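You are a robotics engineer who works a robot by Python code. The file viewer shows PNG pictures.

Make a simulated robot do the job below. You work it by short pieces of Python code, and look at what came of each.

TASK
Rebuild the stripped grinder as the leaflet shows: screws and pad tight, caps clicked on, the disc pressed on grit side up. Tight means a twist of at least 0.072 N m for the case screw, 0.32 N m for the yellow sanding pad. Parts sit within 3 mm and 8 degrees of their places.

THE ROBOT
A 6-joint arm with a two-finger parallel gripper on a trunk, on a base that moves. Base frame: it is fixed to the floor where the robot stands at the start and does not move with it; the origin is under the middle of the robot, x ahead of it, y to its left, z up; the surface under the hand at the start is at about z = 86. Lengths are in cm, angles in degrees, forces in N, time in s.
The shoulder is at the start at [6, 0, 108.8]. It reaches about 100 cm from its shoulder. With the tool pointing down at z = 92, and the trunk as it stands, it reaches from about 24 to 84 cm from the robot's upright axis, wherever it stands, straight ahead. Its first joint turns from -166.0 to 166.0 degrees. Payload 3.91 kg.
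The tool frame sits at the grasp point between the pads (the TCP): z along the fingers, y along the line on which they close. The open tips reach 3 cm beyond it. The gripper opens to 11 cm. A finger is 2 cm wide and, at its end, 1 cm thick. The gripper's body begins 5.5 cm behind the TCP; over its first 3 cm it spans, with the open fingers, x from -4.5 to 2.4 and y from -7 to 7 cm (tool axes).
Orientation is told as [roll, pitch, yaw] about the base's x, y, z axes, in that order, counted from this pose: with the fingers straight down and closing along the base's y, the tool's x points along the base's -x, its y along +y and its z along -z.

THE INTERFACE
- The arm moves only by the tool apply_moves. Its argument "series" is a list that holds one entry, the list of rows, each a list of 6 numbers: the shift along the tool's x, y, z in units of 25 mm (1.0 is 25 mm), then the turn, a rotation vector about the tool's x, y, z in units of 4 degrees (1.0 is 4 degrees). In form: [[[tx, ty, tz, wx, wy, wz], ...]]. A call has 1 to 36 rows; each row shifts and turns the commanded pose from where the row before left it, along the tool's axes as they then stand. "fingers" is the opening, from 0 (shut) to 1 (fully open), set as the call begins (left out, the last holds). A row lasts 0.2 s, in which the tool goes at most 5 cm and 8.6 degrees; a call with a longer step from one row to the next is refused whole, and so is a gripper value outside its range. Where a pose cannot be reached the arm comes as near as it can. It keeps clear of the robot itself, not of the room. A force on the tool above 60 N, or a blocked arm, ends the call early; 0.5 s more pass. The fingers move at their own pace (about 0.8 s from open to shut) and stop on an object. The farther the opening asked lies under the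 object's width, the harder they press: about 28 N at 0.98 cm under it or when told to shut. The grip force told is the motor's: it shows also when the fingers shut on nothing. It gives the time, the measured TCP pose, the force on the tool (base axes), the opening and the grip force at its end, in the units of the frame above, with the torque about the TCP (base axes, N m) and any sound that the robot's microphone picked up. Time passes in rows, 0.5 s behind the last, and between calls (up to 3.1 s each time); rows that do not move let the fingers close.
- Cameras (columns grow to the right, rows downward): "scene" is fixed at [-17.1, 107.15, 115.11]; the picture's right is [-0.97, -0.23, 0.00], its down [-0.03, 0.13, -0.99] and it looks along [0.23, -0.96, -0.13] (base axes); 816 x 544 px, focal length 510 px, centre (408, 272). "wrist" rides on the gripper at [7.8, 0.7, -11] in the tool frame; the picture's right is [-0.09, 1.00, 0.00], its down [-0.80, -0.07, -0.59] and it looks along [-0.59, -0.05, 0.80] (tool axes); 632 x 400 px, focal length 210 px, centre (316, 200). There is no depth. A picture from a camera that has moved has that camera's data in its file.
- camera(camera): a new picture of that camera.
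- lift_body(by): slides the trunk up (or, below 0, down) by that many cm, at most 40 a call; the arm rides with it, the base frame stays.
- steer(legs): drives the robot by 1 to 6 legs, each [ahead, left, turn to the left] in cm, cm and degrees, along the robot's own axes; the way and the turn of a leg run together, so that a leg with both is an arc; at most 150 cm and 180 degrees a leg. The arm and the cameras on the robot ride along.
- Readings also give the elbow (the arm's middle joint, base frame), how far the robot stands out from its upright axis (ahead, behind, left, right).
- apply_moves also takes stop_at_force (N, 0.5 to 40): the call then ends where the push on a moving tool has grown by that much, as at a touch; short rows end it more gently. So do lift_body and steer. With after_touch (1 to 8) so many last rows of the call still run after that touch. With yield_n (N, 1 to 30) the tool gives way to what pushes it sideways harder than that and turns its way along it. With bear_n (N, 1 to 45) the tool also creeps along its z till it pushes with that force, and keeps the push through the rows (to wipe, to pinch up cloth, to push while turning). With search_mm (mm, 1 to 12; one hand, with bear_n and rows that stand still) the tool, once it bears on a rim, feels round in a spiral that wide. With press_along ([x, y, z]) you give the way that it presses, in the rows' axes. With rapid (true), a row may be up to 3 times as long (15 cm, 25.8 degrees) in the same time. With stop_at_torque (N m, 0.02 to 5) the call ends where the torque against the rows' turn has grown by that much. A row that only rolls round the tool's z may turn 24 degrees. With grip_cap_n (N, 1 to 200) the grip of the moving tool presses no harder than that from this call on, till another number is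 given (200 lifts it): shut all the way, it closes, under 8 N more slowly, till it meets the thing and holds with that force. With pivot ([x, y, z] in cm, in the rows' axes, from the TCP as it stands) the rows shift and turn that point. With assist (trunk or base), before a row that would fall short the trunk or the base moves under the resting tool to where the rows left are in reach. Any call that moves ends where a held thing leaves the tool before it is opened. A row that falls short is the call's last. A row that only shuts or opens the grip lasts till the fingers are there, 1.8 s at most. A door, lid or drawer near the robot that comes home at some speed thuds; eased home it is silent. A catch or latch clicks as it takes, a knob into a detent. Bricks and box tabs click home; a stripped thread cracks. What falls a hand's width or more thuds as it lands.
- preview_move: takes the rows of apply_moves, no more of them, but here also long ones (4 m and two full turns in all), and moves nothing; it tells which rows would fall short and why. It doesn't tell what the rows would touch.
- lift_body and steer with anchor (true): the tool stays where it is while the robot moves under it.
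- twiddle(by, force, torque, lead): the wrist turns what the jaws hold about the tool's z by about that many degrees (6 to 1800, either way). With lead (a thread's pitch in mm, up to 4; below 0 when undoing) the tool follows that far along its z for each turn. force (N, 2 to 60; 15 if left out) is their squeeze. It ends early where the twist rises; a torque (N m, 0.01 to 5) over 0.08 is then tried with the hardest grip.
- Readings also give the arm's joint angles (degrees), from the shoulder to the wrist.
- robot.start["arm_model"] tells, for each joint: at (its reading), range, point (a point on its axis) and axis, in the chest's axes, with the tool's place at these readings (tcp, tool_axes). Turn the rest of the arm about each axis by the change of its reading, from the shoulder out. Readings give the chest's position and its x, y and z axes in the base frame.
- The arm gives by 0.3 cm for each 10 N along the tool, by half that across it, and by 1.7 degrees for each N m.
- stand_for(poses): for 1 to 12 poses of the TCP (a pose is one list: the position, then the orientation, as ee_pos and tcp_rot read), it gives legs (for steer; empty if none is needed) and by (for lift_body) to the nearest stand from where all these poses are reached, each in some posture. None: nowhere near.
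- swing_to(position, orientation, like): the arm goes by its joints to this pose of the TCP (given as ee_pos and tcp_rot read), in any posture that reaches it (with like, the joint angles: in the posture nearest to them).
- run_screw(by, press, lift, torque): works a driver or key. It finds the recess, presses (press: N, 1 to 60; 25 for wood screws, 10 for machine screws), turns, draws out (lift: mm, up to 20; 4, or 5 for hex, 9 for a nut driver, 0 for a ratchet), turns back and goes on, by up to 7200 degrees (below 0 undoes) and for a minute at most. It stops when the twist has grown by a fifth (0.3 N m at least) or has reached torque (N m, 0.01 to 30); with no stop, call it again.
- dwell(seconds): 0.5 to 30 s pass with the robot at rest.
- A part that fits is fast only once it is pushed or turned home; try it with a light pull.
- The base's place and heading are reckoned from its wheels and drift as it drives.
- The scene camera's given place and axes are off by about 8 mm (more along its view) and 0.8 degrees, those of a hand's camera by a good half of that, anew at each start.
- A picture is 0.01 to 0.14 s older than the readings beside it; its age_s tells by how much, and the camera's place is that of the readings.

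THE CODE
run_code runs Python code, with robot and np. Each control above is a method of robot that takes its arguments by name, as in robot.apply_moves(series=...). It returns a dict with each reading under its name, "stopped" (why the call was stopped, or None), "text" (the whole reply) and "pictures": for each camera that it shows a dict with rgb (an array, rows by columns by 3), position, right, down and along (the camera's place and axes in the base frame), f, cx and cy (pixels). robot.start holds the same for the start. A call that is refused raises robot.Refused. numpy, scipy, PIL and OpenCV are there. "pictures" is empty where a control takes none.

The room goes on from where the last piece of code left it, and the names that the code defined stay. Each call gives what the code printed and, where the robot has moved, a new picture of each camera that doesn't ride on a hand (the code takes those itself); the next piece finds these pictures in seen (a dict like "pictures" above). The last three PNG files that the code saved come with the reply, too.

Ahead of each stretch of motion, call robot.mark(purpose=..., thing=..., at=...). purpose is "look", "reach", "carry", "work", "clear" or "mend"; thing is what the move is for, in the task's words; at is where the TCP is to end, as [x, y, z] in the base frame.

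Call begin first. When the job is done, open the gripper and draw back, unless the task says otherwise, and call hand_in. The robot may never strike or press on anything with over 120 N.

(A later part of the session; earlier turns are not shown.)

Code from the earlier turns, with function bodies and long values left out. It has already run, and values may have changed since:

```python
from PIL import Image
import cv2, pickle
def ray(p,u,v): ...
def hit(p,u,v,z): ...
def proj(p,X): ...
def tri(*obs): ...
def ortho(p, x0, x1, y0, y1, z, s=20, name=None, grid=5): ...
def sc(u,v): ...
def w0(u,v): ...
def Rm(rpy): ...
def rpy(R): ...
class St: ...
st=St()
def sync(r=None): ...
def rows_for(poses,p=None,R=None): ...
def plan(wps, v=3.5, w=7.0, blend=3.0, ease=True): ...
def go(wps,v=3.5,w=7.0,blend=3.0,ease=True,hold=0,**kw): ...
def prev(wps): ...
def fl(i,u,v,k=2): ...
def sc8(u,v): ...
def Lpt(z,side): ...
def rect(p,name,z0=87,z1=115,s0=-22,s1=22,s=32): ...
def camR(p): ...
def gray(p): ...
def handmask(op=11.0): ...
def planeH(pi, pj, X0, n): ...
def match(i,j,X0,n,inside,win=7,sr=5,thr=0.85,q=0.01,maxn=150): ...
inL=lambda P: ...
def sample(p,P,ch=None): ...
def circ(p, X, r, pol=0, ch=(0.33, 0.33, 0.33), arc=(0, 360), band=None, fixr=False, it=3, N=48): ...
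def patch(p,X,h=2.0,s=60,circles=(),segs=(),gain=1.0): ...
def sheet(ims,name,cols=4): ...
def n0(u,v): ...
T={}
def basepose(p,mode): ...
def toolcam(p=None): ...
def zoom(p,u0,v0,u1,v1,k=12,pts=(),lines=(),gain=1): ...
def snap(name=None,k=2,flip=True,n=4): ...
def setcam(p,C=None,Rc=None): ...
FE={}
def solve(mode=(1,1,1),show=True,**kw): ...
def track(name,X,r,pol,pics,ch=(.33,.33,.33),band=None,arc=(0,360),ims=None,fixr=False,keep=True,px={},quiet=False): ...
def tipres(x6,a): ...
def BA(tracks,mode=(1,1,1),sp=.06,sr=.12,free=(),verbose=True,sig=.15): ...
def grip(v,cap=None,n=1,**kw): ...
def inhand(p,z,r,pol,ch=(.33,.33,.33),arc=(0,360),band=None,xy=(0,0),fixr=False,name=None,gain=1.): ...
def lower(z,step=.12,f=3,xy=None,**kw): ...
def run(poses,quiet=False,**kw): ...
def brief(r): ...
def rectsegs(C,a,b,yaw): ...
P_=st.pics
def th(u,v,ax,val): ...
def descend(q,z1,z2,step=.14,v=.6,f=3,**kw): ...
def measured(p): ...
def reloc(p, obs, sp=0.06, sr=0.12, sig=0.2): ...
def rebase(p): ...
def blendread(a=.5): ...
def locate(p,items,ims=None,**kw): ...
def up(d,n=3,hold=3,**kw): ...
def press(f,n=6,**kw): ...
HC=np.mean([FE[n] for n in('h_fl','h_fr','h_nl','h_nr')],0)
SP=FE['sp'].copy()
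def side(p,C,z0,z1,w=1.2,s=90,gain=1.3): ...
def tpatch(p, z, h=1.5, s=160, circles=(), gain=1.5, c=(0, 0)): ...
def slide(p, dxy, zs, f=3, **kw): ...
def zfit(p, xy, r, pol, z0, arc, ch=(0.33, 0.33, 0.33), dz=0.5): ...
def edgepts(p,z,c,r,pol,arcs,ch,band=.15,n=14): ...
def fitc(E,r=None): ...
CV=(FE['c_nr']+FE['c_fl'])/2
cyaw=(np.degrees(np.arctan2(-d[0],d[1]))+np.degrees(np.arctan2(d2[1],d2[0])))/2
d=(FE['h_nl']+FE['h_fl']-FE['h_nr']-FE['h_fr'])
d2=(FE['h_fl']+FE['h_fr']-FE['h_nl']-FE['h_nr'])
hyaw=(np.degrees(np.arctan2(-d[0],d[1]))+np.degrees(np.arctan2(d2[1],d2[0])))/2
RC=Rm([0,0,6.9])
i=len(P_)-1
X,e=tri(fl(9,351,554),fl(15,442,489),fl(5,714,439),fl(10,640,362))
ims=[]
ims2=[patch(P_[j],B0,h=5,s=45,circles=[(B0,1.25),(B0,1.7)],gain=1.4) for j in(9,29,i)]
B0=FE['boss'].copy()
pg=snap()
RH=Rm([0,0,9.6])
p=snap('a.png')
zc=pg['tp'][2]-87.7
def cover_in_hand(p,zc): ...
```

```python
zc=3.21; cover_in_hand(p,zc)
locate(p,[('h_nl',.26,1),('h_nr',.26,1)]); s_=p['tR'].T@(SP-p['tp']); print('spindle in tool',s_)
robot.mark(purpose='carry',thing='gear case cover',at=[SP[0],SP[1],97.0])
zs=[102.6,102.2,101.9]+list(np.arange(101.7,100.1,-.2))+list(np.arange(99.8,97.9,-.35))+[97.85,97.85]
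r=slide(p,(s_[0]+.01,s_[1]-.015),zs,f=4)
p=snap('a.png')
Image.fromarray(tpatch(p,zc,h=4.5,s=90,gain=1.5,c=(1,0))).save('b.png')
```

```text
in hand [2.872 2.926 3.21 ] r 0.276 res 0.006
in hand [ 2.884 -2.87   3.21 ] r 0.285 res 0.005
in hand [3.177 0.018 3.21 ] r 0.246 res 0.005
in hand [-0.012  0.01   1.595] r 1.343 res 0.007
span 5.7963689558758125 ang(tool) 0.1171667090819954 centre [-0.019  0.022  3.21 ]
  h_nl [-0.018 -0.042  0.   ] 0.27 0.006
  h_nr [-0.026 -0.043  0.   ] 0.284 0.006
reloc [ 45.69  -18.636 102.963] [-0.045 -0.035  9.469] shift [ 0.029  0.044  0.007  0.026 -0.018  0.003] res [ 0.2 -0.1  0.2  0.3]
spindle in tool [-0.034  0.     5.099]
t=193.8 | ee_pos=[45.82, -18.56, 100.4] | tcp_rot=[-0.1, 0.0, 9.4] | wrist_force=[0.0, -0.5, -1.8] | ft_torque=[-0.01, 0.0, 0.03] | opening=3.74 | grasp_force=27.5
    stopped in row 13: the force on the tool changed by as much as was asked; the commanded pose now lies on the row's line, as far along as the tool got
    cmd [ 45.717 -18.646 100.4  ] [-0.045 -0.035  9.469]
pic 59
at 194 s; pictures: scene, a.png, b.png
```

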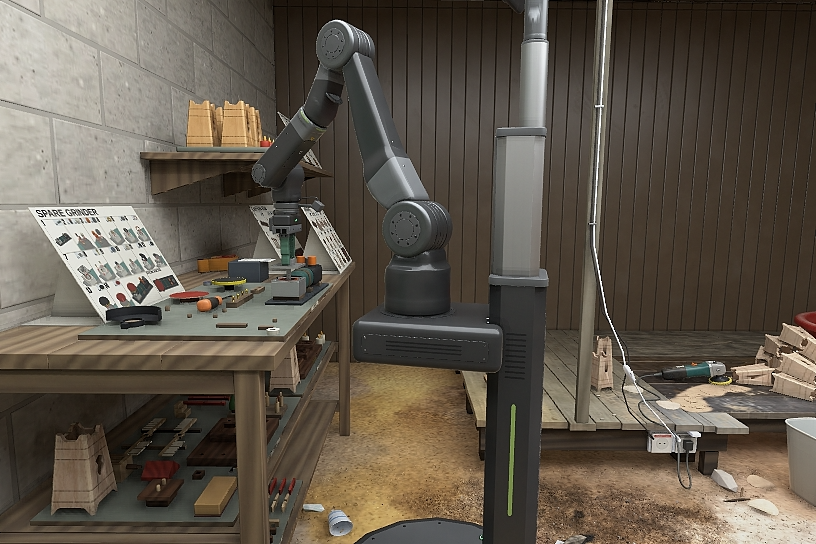

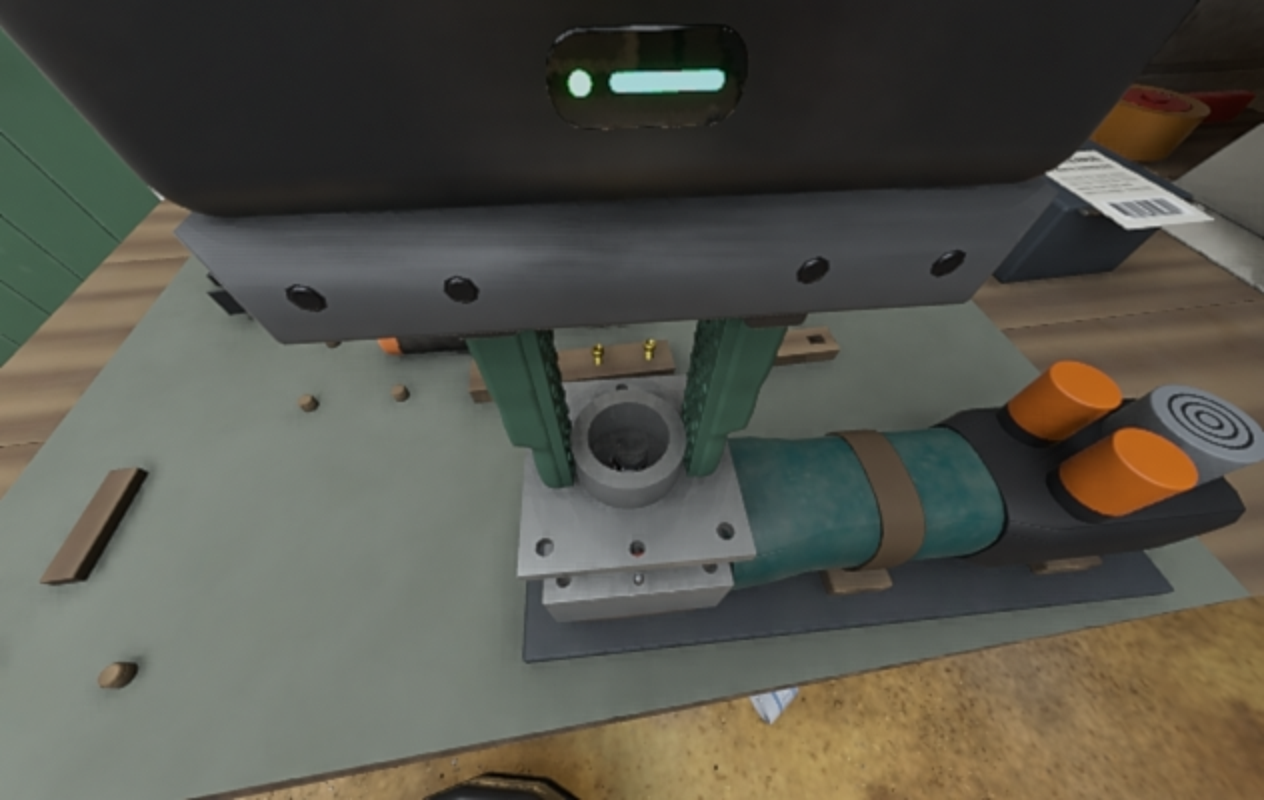

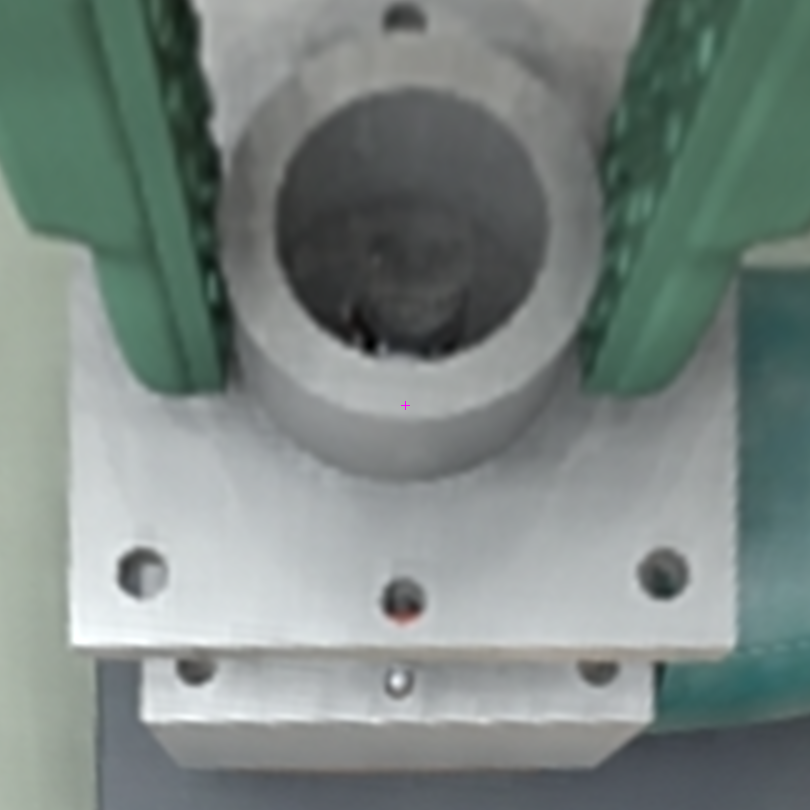

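```python
for j in(51,52,54,55):
    for n in('h_nl','h_nr','h_fr'): track(n,FE[n],.275,1,[j],band=.15,quiet=True)
for n in('h_nl','h_nr'): track(n,FE[n],.275,1,[58],band=.15,quiet=True)
ims=[]
track('capF',np.array([50.54,-36.78,97.4]),1.23,-1,[28,29,30,51,52,54,55,58,59],ch=(.3,1,0),band=.2,ims=ims)
track('capN',np.array([47.18,-37.34,97.4]),1.23,-1,[28,29,30,55,58,59],ch=(.3,1,0),band=.2,ims=ims)
track('ventT',np.array([49.66,-41.81,96.8]),.9,1,[55,58,59],band=.12,ims=ims)
for n in('h_nl','h_nr'): track(n,FE[n],.275,1,[59],band=.12,arc=(100,280),fixr=True,ims=ims)
solve((.5,1,1),show=False); sheet(ims,'a.png',10)
print([(n,FE[n]) for n in('capF','capN','ventT','sp')])
SP=FE['sp'].copy()
print(p['tp'],rpy(p['tR']),'spindle in tool',p['tR'].T@(SP-p['tp'])); cover_in_hand(p,zc)
```

```text
capF 28 [ 50.54  -36.768  97.4  ] 1.243 0.006
capF 29 [ 50.553 -36.783  97.4  ] 1.245 0.006
capF 30 [ 50.558 -36.772  97.4  ] 1.243 0.006
capF 51 [ 50.491 -36.845  97.4  ] 1.262 0.012
capF 52 [ 50.519 -36.738  97.4  ] 1.244 0.022
capF 54 [ 50.603 -36.912  97.4  ] 1.259 0.026
capF 55 [ 50.527 -36.777  97.4  ] 1.244 0.006
capF 58 [ 50.487 -36.82   97.4  ] 1.246 0.01
capF 59 [ 50.451 -36.755  97.4  ] 1.242 0.012
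capN 28 [ 47.185 -37.328  97.4  ] 1.231 0.006
capN 29 [ 47.191 -37.355  97.4  ] 1.232 0.005
capN 30 [ 47.201 -37.341  97.4  ] 1.23 0.005
capN 55 [ 47.185 -37.346  97.4  ] 1.245 0.005
capN 58 [ 47.149 -37.378  97.4  ] 1.249 0.01
capN 59 [ 47.129 -37.318  97.4  ] 1.246 0.01
ventT 55 [ 49.585 -41.612  96.8  ] 0.899 0.005
ventT 58 [ 49.516 -41.584  96.8  ] 0.905 0.014
ventT 59 [ 49.683 -41.882  96.8  ] 0.915 0.005
h_nl 59 [ 42.387 -16.283  93.297] 0.275 0.005
h_nr 59 [ 43.334 -21.994  93.293] 0.275 0.005
mode (0.5, 1, 1) cost 114.5 med px 0.042 tips [-0.029  0.084 -0.023] [-0.1 -0.3  0.1 -0.1  0.2 -0.1 -0.3 -0.6  0.1 -0.1  0.1  0.2  0.1  0.1]
 dt [-0.575 -0.091  0.794] +- [0.025 0.018 0.046] dr [0.244 0.111 0.23 ] +- [0.047 0.068 0.047]
[('capF', array([ 50.534, -36.783,  97.401])), ('capN', array([ 47.187, -37.346,  97.413])), ('ventT', array([ 49.387, -41.187,  97.194])), ('sp', array([ 45.738, -18.641,  97.86 ]))]
[ 45.739 -18.541 100.466] [-0.144  0.02   9.532] spindle in tool [ 0.017 -0.092  2.607]
in hand [2.869 2.908 3.21 ] r 0.285 res 0.005
in hand [ 2.873 -2.874  3.21 ] r 0.282 res 0.005
in hand [3.162 0.014 3.21 ] r 0.24 res 0.004
in hand [-0.016  0.008  1.595] r 1.339 res 0.006
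span 5.781831286980055 ang(tool) 0.038347837305539395 centre [-0.026  0.015  3.21 ]
at 194 s; pictures: a.png
```

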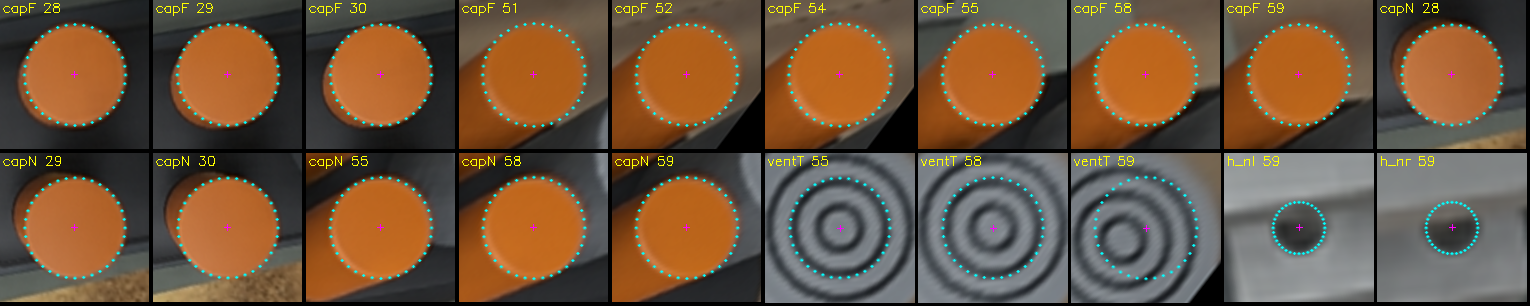

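```python
del T['ventT']; solve((.5,1,1),show=False); s_=p['tR'].T@(SP-p['tp']); print(s_)
zs=[100.6,100.6,100.45,100.3,100.1]+list(np.arange(99.8,97.9,-.35))+[97.8,97.8]
r=slide(p,(s_[0]+.022,s_[1]-.015),zs,f=4)
p=snap('a.png')
Image.fromarray(tpatch(p,zc,h=4.5,s=90,gain=1.5,c=(1,0))).save('b.png')
```

```text
mode (0.5, 1, 1) cost 101.0 med px 0.041 tips [-0.029  0.084 -0.023] [-0.1 -0.3  0.1 -0.1  0.2 -0.1 -0.3 -0.6  0.1 -0.1  0.1  0.2  0.1  0.1]
 dt [-0.576 -0.09   0.794] +- [0.025 0.018 0.046] dr [0.245 0.111 0.231] +- [0.047 0.068 0.047]
[ 0.018 -0.095  2.601]
t=196.5 | ee_pos=[45.74, -18.73, 97.86] | tcp_rot=[-0.1, 0.0, 9.4] | wrist_force=[-0.2, 0.6, -1.5] | ft_torque=[0.01, 0.0, 0.03] | opening=3.74 | grasp_force=28.2
    cmd [ 45.718 -18.652  97.8  ] [-0.176  0.018  9.528]
pic 60
at 197 s; pictures: scene, a.png, b.png
```

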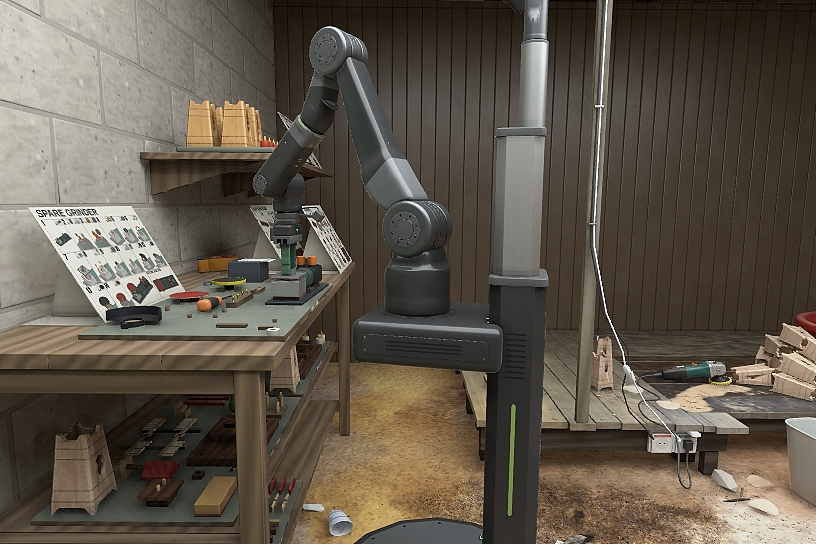

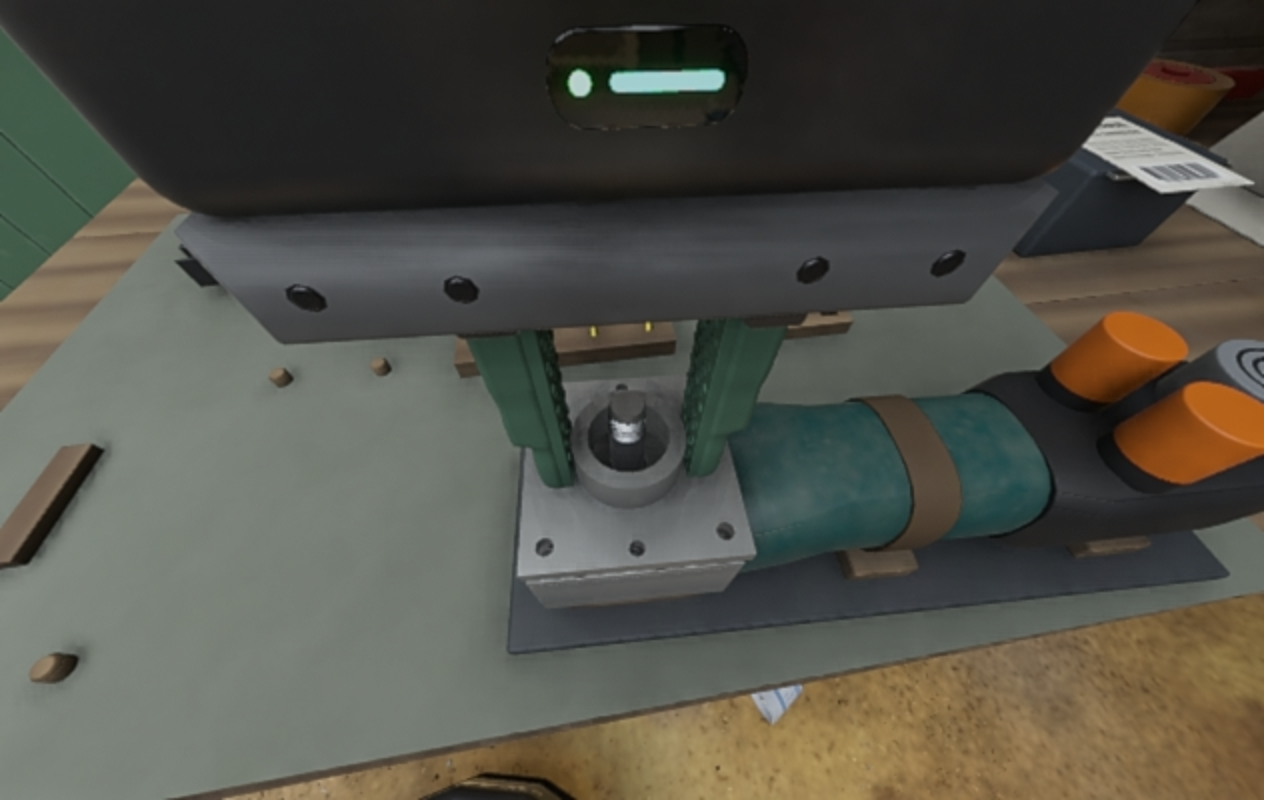

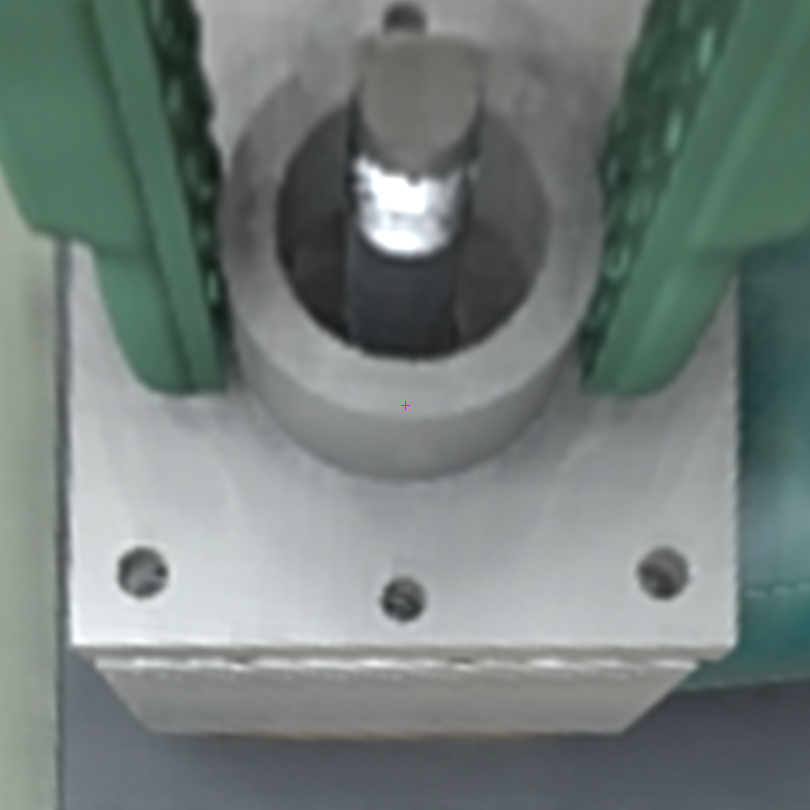

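```python
locate(p,[('capF',1.24,-1,dict(ch=(.3,1,0))),('capN',1.24,-1,dict(ch=(.3,1,0))),('sp',.52,-1,dict(band=.1,arc=(120,260),fixr=True))][:2])
s_=p['tR'].T@(np.array([SP[0],SP[1],93.8])-p['tp']); print(s_)
r=slide(p,(0,.025),list(np.arange(97.7,96.6,-.12)),f=4)
p=snap('a.png')
Image.fromarray(tpatch(p,zc,h=4.5,s=90,gain=1.5,c=(1,0))).save('b.png')
```

```text
capF [ 0.011 -0.     0.   ] 1.247 0.019
  capN [ 0.005 -0.003  0.   ] 1.261 0.009
reloc [ 45.703 -18.716  97.807] [-0.103  0.017  9.454] shift [ 0.006  0.003 -0.004  0.005 -0.001  0.006] res [-0.1 -0.   0.1  0.1]
[-0.048  0.075  4.007]
t=198.8 | ee_pos=[45.67, -18.7, 97.19] | tcp_rot=[0.0, 0.1, 9.4] | wrist_force=[0.4, 0.5, -0.4] | ft_torque=[0.0, 0.03, 0.0] | opening=3.74 | grasp_force=28.1
    stopped in row 9: the force on the tool changed by as much as was asked; the commanded pose now lies on the row's line, as far along as the tool got
    cmd [ 45.699 -18.692  97.19 ] [-0.103  0.017  9.454]
pic 61
at 199 s; pictures: scene, a.png, b.png
```

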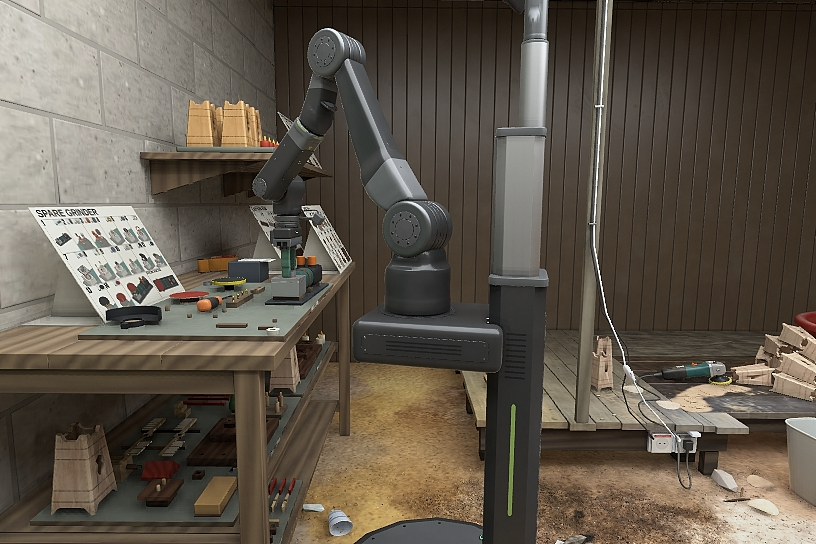

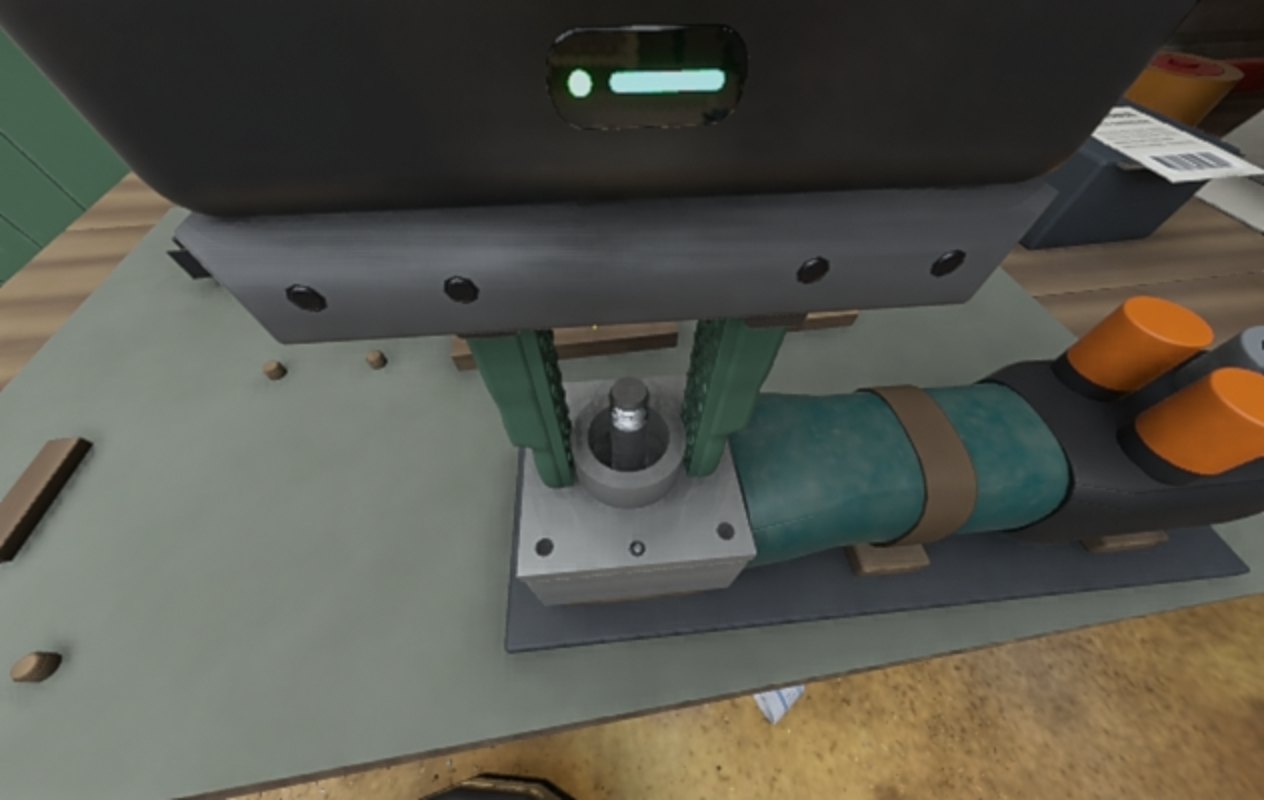

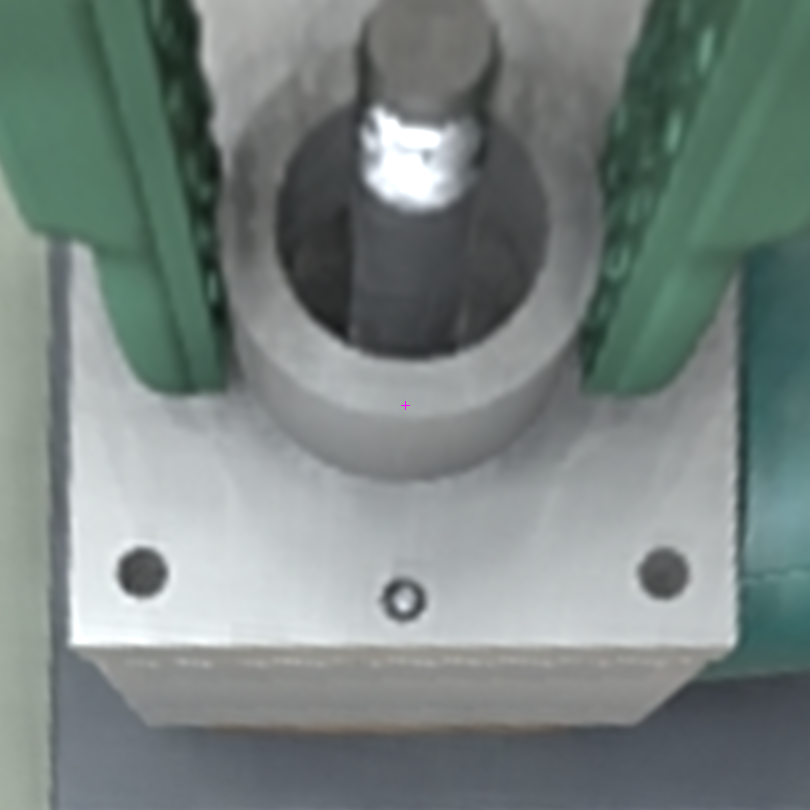

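```python
robot.mark(purpose='work',thing='gear case cover',at=[45.7,-18.67,97.0])
r=press(12,n=4)
p=snap()
Image.fromarray(tpatch(p,zc,h=4.5,s=90,gain=1.5,c=(1,0))).save('c.png')
s3,s4=FE['s3'],FE['s4']; print(s3,s4)
S_={4:s4.copy(),3:s3.copy()}; d=(s3-s4); d[2]=0; S_[2]=s3+d; S_[1]=s3+2*d
ims=[]
for k in(1,2,3,4):
    for j in(22,37,45,56,7):
        X=S_[k].copy(); X[2]=90.0; u,v=proj(P_[j],X)
        if 12<u<620 and 12<v<230: ims.append(patch(P_[j],X,h=1,s=90,circles=[(X,.4)],gain=1.4)); cv2.putText(ims[-1],f's{k} p{j}',(2,12),0,.45,(255,255,0),1)
sheet(ims,'a.png',8)
sheet([side(P_[j],S_[k],87,91,w=.9,s=130,gain=1.5) for j,k in((18,2),(18,3),(49,1),(49,2),(45,2),(45,3))],'b.png',6)
```

```text
t=199.8 | ee_pos=[45.67, -18.69, 97.18] | tcp_rot=[-0.1, 0.0, 9.4] | wrist_force=[-1.6, -1.1, 12.3] | ft_torque=[0.01, 0.11, -0.01] | opening=3.74 | grasp_force=27.7
    mean force: [-1.43, -0.83, 9.72]
pic 62
[ 57.991 -15.458  90.093] [ 58.775 -18.889  89.924]
at 200 s; pictures: scene, c.png, a.png, b.png
```

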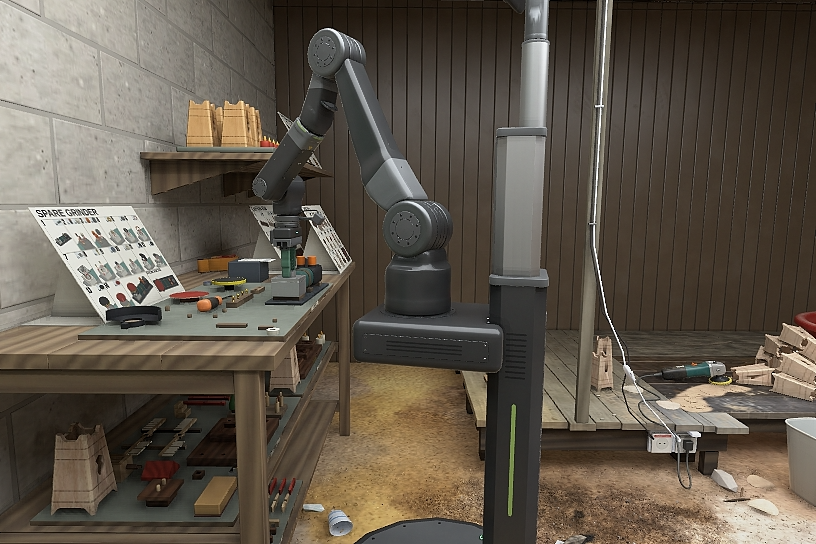

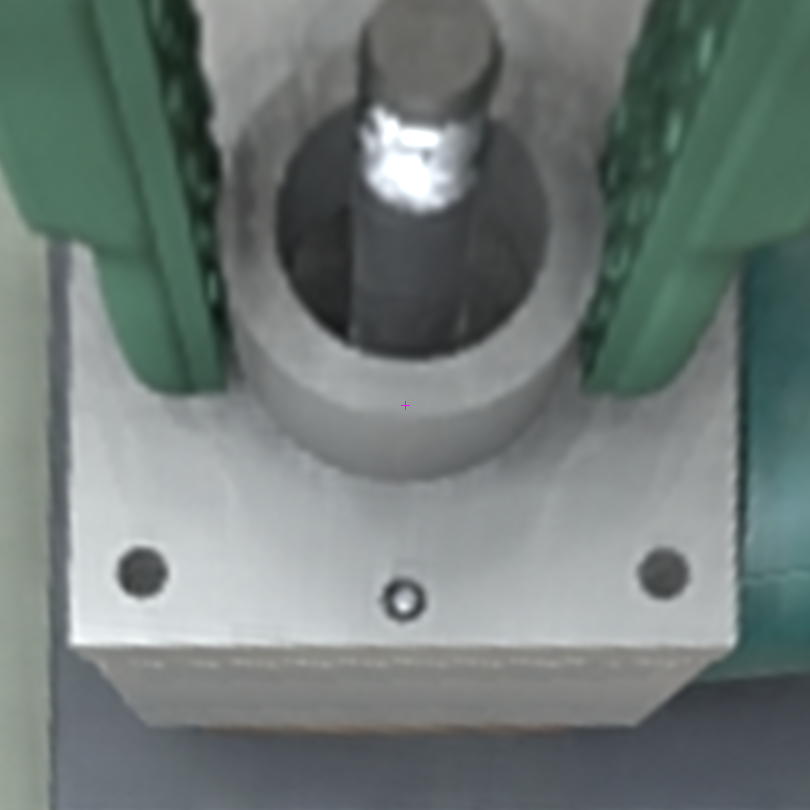

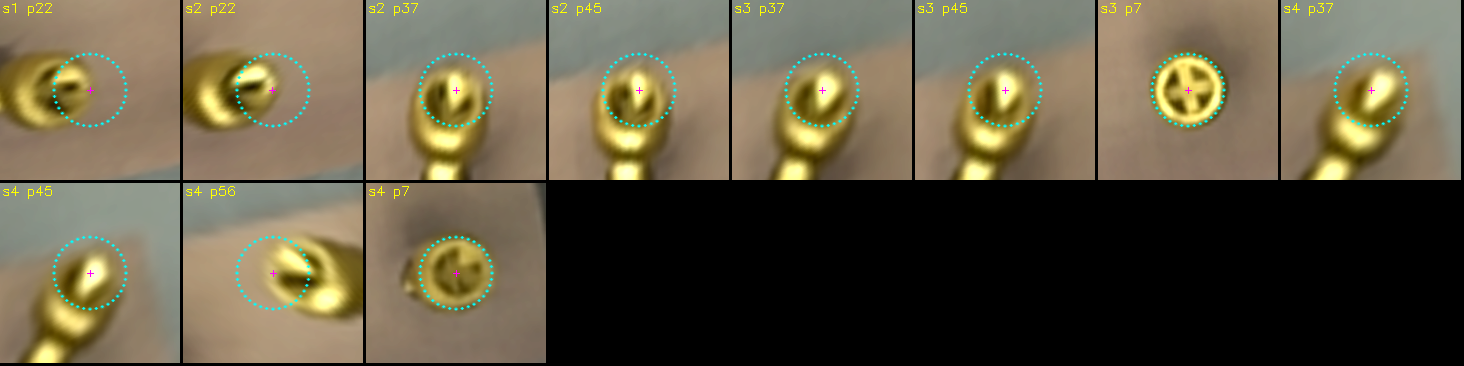

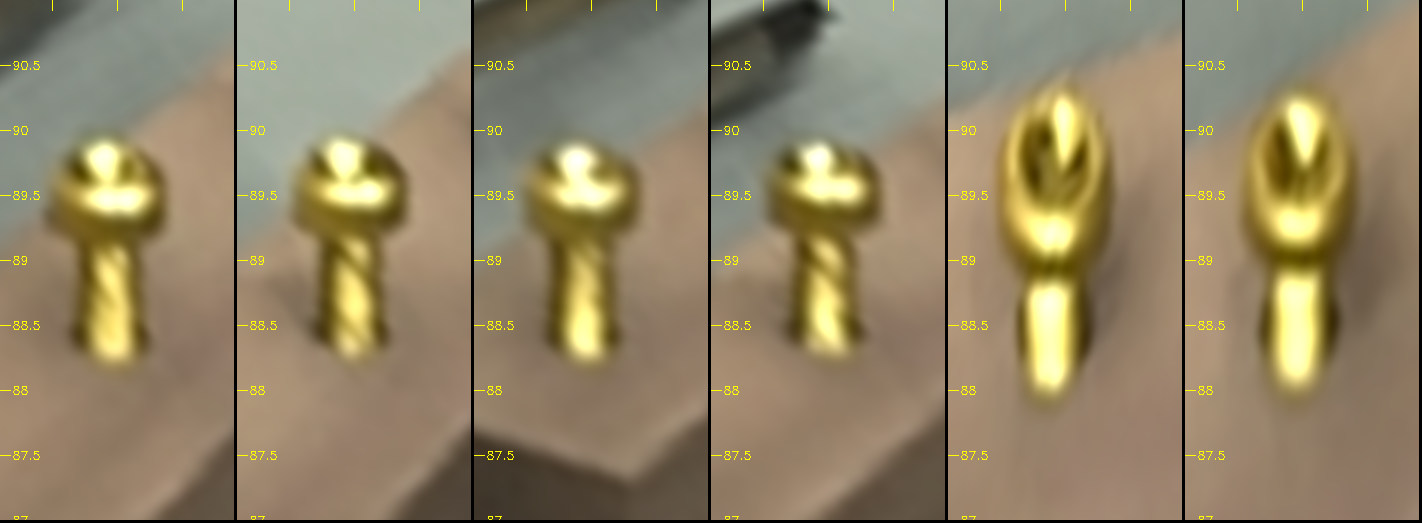

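```python
robot.mark(purpose='clear',thing='gear case cover',at=[45.7,-18.67,102.3])
r=robot.apply_moves(series=[[[0,0,-.5/2.5,0,0,0],[0.]*6,[0.]*6]],fingers=0.42); st.last=r; brief(r); sync()
go([([45.7,-18.67,102.3],RH)],v=2.2)
p=snap('a.png'); i=len(P_)-1; p['cp'],p['cR']=measured(p); setcam(p); ims=[]
track('capF',FE['capF'],1.24,-1,[i],ch=(.3,1,0),band=.2,ims=ims); track('capN',FE['capN'],1.24,-1,[i],ch=(.3,1,0),band=.2,ims=ims)
for n in('nl','nr','fl','fr'):
    X=FE['h_'+n].copy(); X[2]=93.8; track('k_'+n,X,.275,1,[i],band=.15,ims=ims)
sheet(ims,'b.png',8)
```

```text
t=200.6 | ee_pos=[45.77, -18.64, 97.19] | tcp_rot=[-0.1, 0.1, 9.4] | wrist_force=[-0.2, -0.1, 0.4] | ft_torque=[-0.02, -0.01, 0.0] | opening=4.63 | grasp_force=0.1
    mean force: [-0.34, 0.3, -0.39]
t=202.1 | ee_pos=[45.5, -18.66, 102.35] | tcp_rot=[-0.1, 0.1, 9.4] | wrist_force=[0.0, 0.0, -0.9] | ft_torque=[-0.01, 0.01, -0.01] | opening=4.63 | grasp_force=0.0
    cmd [ 45.7  -18.67 102.3 ] [0.  0.  9.6]
pic 63
capF 63 [ 50.471 -36.844  97.401] 1.245 0.013
capN 63 [ 47.125 -37.402  97.412] 1.251 0.009
k_nl 63 [ 42.331 -16.235  93.8  ] 0.279 0.006
k_nr 63 [ 43.288 -21.984  93.8  ] 0.278 0.005
k_fl 63 [ 48.07  -15.254  93.8  ] 0.28 0.008
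k_fr 63 [ 49.04  -21.037  93.8  ] 0.273 0.007
at 202 s; pictures: scene, a.png, b.png
```

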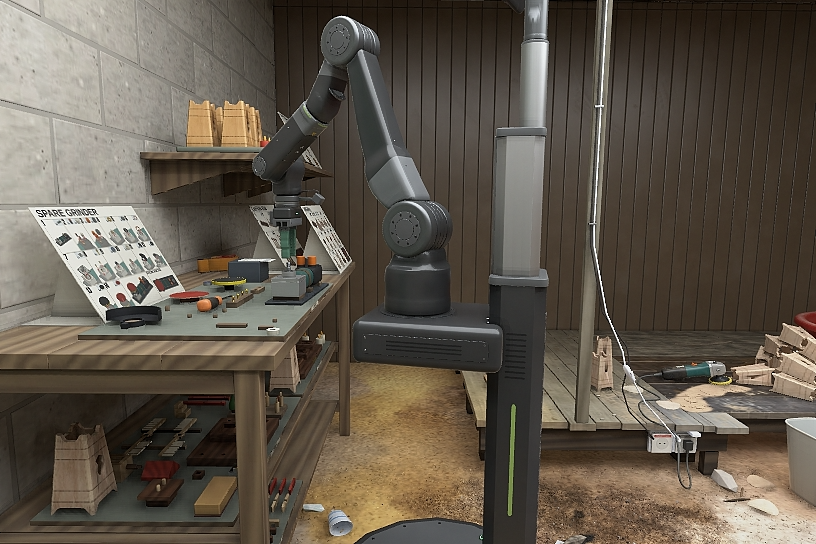

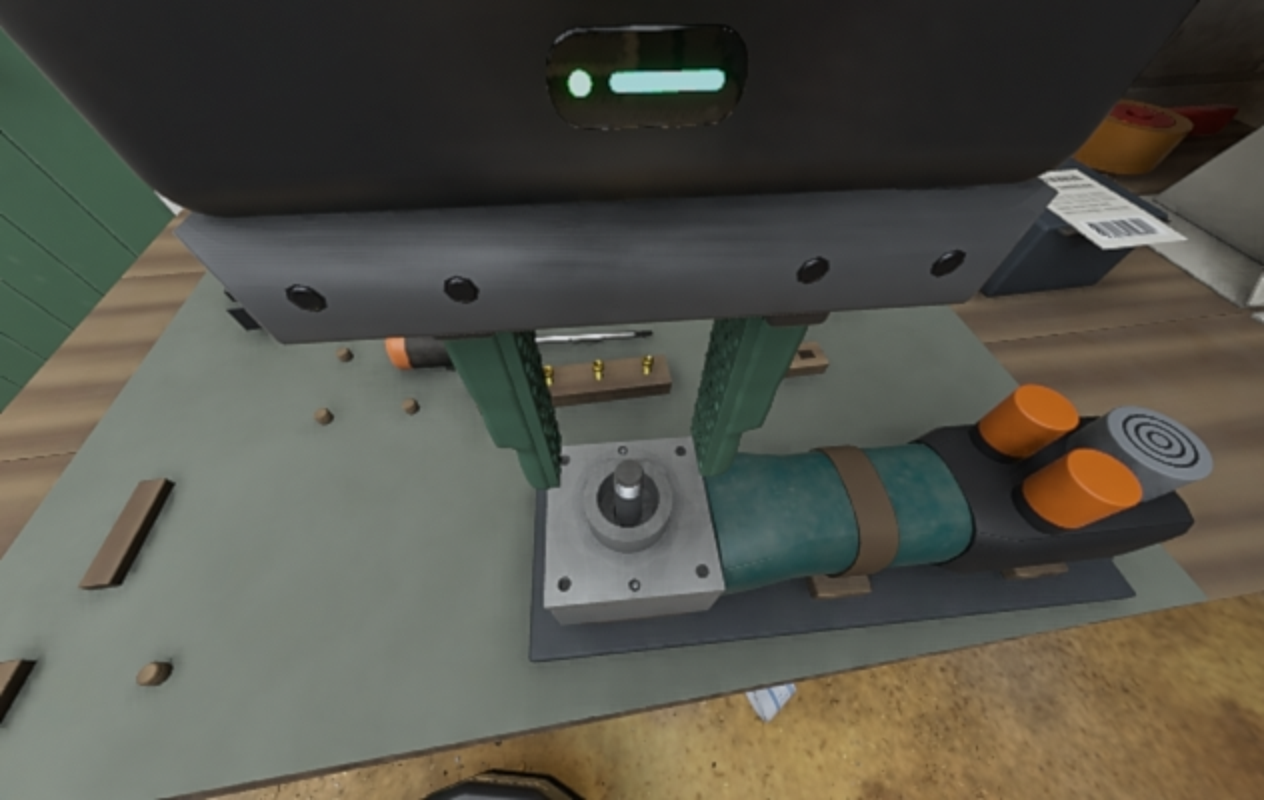

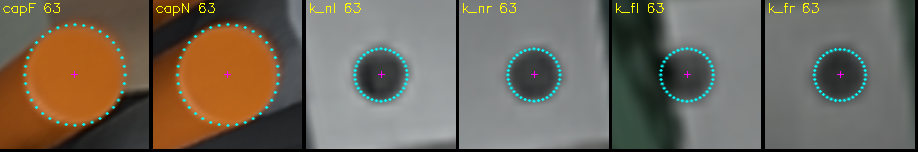

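```python
for j in(61,62):
    P_[j]['cp'],P_[j]['cR']=measured(P_[j]); setcam(P_[j])
    track('capF',FE['capF'],1.24,-1,[j],ch=(.3,1,0),band=.2,quiet=True)
    for n in('nl','nr'):
        X=FE['h_'+n].copy(); X[2]=93.9; track('k_'+n,X,.275,1,[j],band=.15)
solve((.5,1,1),show=False); print([(n,FE['k_'+n],FE['h_'+n]) for n in('nl','nr')]); print([P_[j]['tp'] for j in(61,62,63)])
rebase(P_[63]); st.R=RH
X=S_[4].copy(); X[2]=89.75
robot.mark(purpose='reach',thing='case screw',at=[X[0],X[1],94.3])
go([([52,-18.8,102],RH),([X[0],X[1],97.5],RH),([X[0],X[1],94.3],RH)],v=2.8,blend=2,fingers=0.17)
p=snap('a.png'); i=len(P_)-1
ims=[]
for k in(1,2,3,4):
    X=S_[k].copy(); X[2]=89.7; ims.append(patch(p,X,h=1,s=150,circles=[(X,.42)],gain=1.4))
sheet(ims,'b.png')
```

```text
k_nl 61 [ 42.338 -16.261  93.9  ] 0.281 0.004
k_nr 61 [ 43.28  -22.001  93.9  ] 0.283 0.004
k_nl 62 [ 42.339 -16.258  93.9  ] 0.281 0.002
k_nr 62 [ 43.281 -21.993  93.9  ] 0.282 0.005
mode (0.5, 1, 1) cost 102.8 med px 0.04 tips [-0.03   0.081 -0.024] [-0.1 -0.3  0.1 -0.1  0.2 -0.1 -0.3 -0.6  0.2 -0.1  0.1  0.2  0.1  0.1]
 dt [-0.583 -0.093  0.802] +- [0.025 0.018 0.046] dr [0.242 0.118 0.223] +- [0.047 0.067 0.047]
[('nl', array([ 42.292, -16.284,  94.164]), array([ 42.385, -16.268,  93.29 ])), ('nr', array([ 43.284, -21.94 ,  93.984]), array([ 43.351, -21.978,  93.285]))]
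[array([ 45.662, -18.641,  97.155]), array([ 45.661, -18.634,  97.15 ]), array([ 45.587, -18.652, 102.278])]
t=204.4 | ee_pos=[58.88, -18.87, 94.3] | tcp_rot=[0.0, 0.1, 9.4] | wrist_force=[-0.5, -1.2, -0.1] | ft_torque=[0.0, 0.0, 0.0] | opening=1.85 | grasp_force=0.1
    cmd [ 58.775 -18.889  94.3  ] [0.  0.  9.6]
pic 64
at 204 s; pictures: scene, a.png, b.png
```

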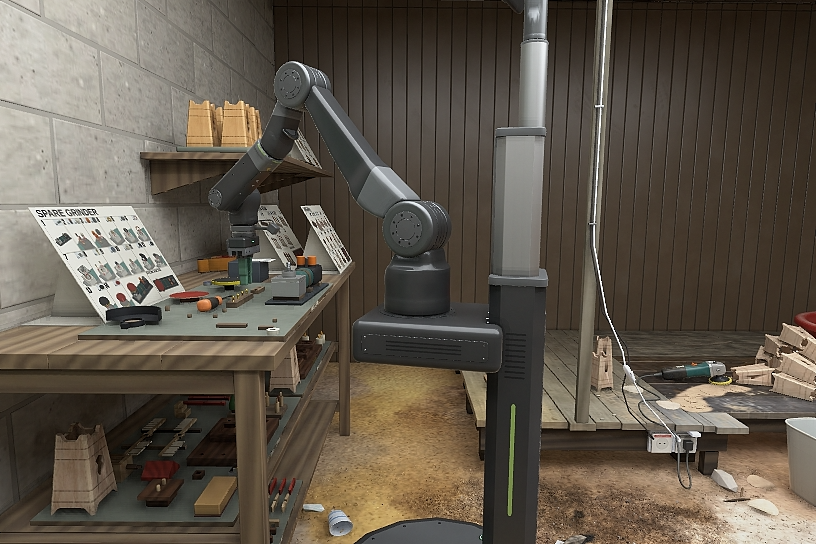

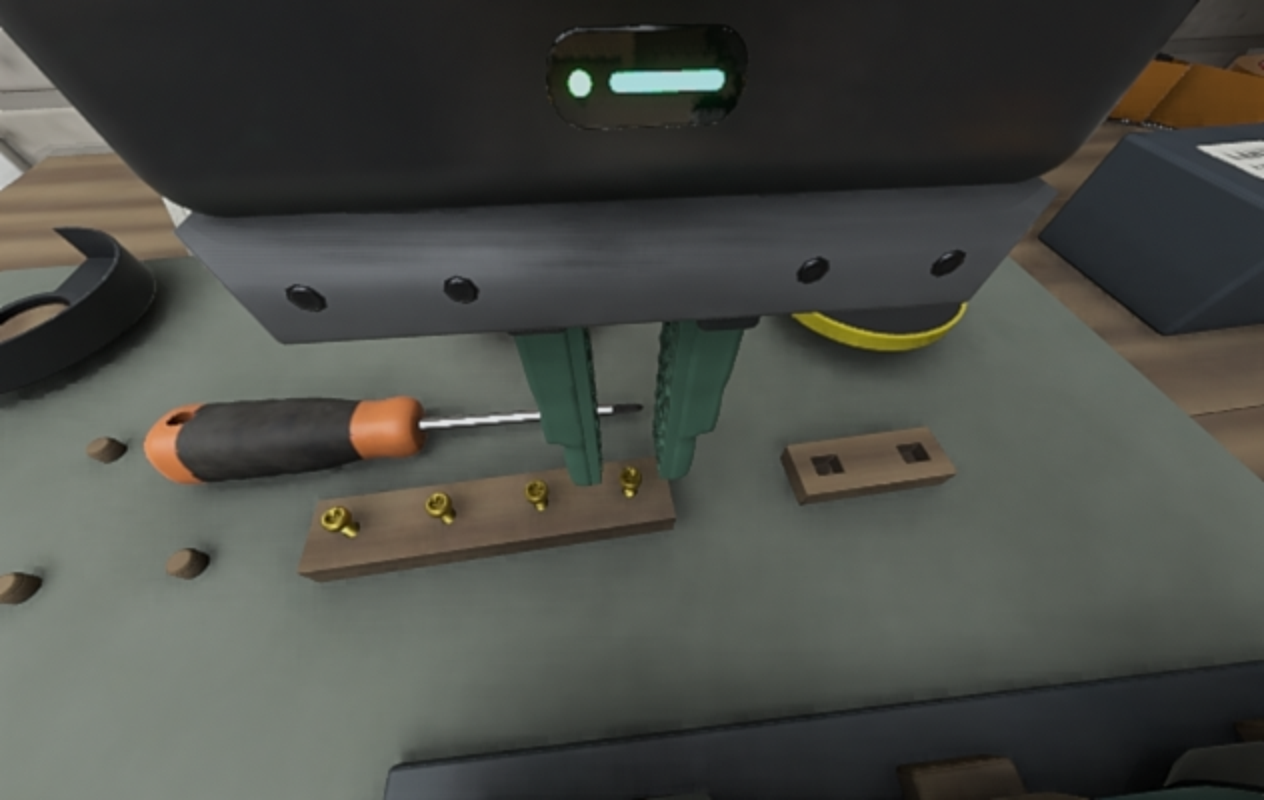

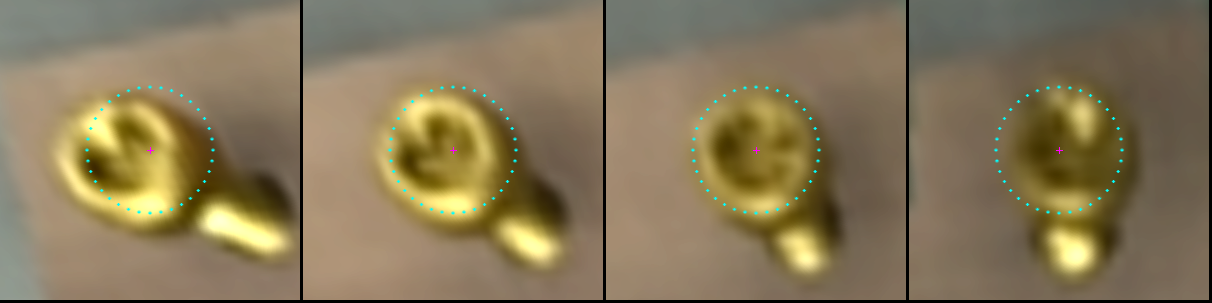

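```python
X=np.array([58.785,-18.96,89.7]); s_=p['tR'].T@(X-p['tp']); print(s_,p['tp'])
robot.mark(purpose='reach',thing='case screw',at=[X[0],X[1],92.32])
rebase(p); go([([X[0],X[1],93.2],None),([X[0],X[1],92.32],None)],v=.7,blend=.4)
p0=snap()
grip(0,cap=200); pg=snap()
sheet([tpatch(pp,2.65,h=1.5,s=150,gain=2,c=(.3,0)) for pp in(p0,pg)],'a.png')
print(p0['tp'],pg['tp'])
```

```text
[ 0.018 -0.041  4.585] [ 58.801 -18.915  94.285]
t=205.7 | ee_pos=[58.77, -18.82, 92.38] | tcp_rot=[0.0, 0.1, 9.5] | wrist_force=[0.2, -0.4, -0.8] | ft_torque=[0.02, 0.01, -0.01] | opening=1.85 | grasp_force=0.1
    cmd [ 58.785 -18.96   92.32 ] [-0.012  0.069  9.516]
pic 65
t=206.5 | ee_pos=[58.82, -18.78, 92.41] | tcp_rot=[0.1, -0.3, 9.5] | wrist_force=[-0.9, -0.3, 0.4] | ft_torque=[0.01, -0.01, 0.03] | opening=0.83 | grasp_force=28.3
    mean force: [-0.24, 0.05, -0.03]
pic 66
[ 58.785 -18.923  92.327] [ 58.837 -18.845  92.32 ]
at 207 s; pictures: scene, a.png
```

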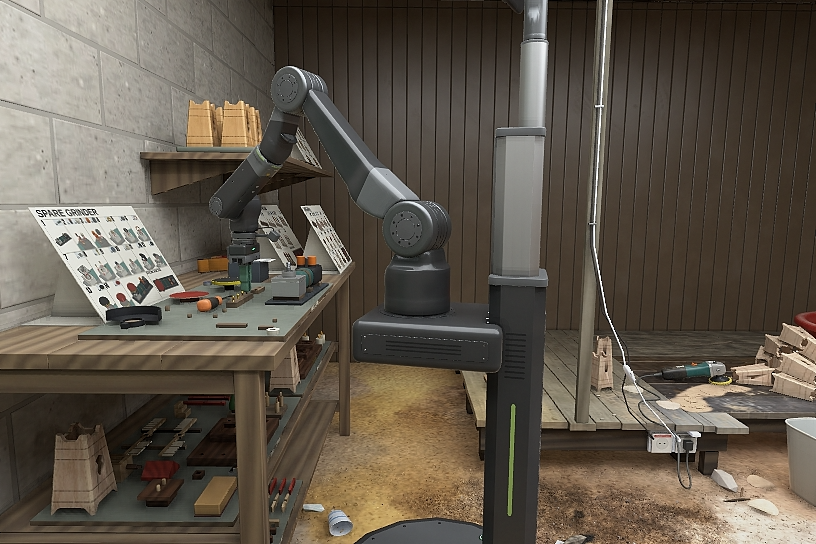

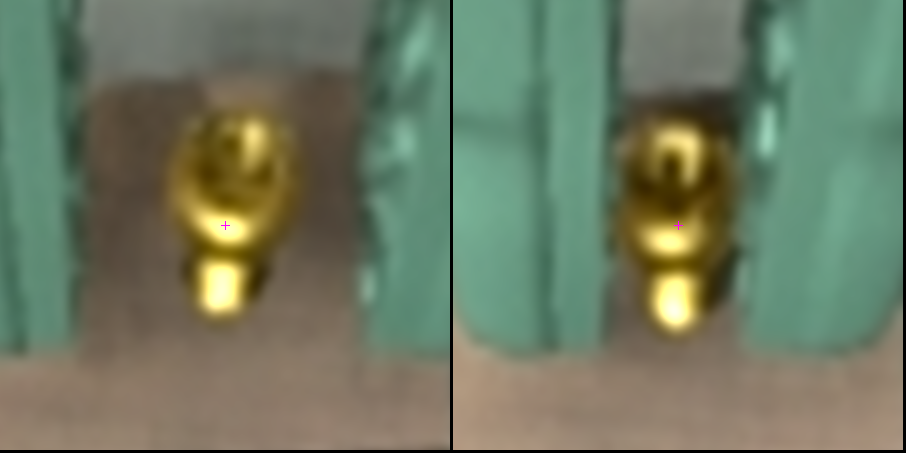

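```python
KZ=93.93
KH={n:np.array([FE['h_'+n][0],FE['h_'+n][1],KZ]) for n in('fr','fl','nr','nl')}
K=KH['fr']; st.R=RH
robot.mark(purpose='carry',thing='case screw',at=[K[0],K[1],99.6])
go([([st.p[0],st.p[1],96.5],RH),([K[0]+2,K[1],101.3],RH),([K[0],K[1],100.8],RH),([K[0],K[1],99.6],RH)],v=2.2,blend=1.5)
p=snap('a.png'); i=len(P_)-1; p['cp'],p['cR']=measured(p); setcam(p); ims=[]
track('capF',FE['capF'],1.24,-1,[i],ch=(.3,1,0),band=.2,ims=ims); track('capN',FE['capN'],1.24,-1,[i],ch=(.3,1,0),band=.2,ims=ims)
for n in('nl','nr','fl'): track('k_'+n,KH[n],.275,1,[i],band=.15,ims=ims)
sheet(ims,'b.png',8)
Image.fromarray(tpatch(p,5.0,h=2,s=150,gain=1.5,c=(0,0))).save('c.png')
```

```text
t=208.9 | ee_pos=[49.11, -20.9, 99.61] | tcp_rot=[0.0, 0.1, 9.7] | wrist_force=[-0.8, 0.2, 0.0] | ft_torque=[-0.01, -0.01, 0.01] | opening=0.82 | grasp_force=27.7
    cmd [ 49.069 -21.01   99.6  ] [0.  0.  9.6]
pic 67
capF 67 [ 50.544 -36.698  97.396] 1.229 0.008
capN 67 [ 47.226 -37.267  97.408] 1.238 0.009
k_nl 67 [ 42.39 -16.24  93.93] 0.276 0.004
k_nr 67 [ 43.348 -21.932  93.93 ] 0.284 0.005
k_fl 67 [ 48.083 -15.295  93.93 ] 0.27 0.005
at 209 s; pictures: scene, a.png, b.png, c.png
```

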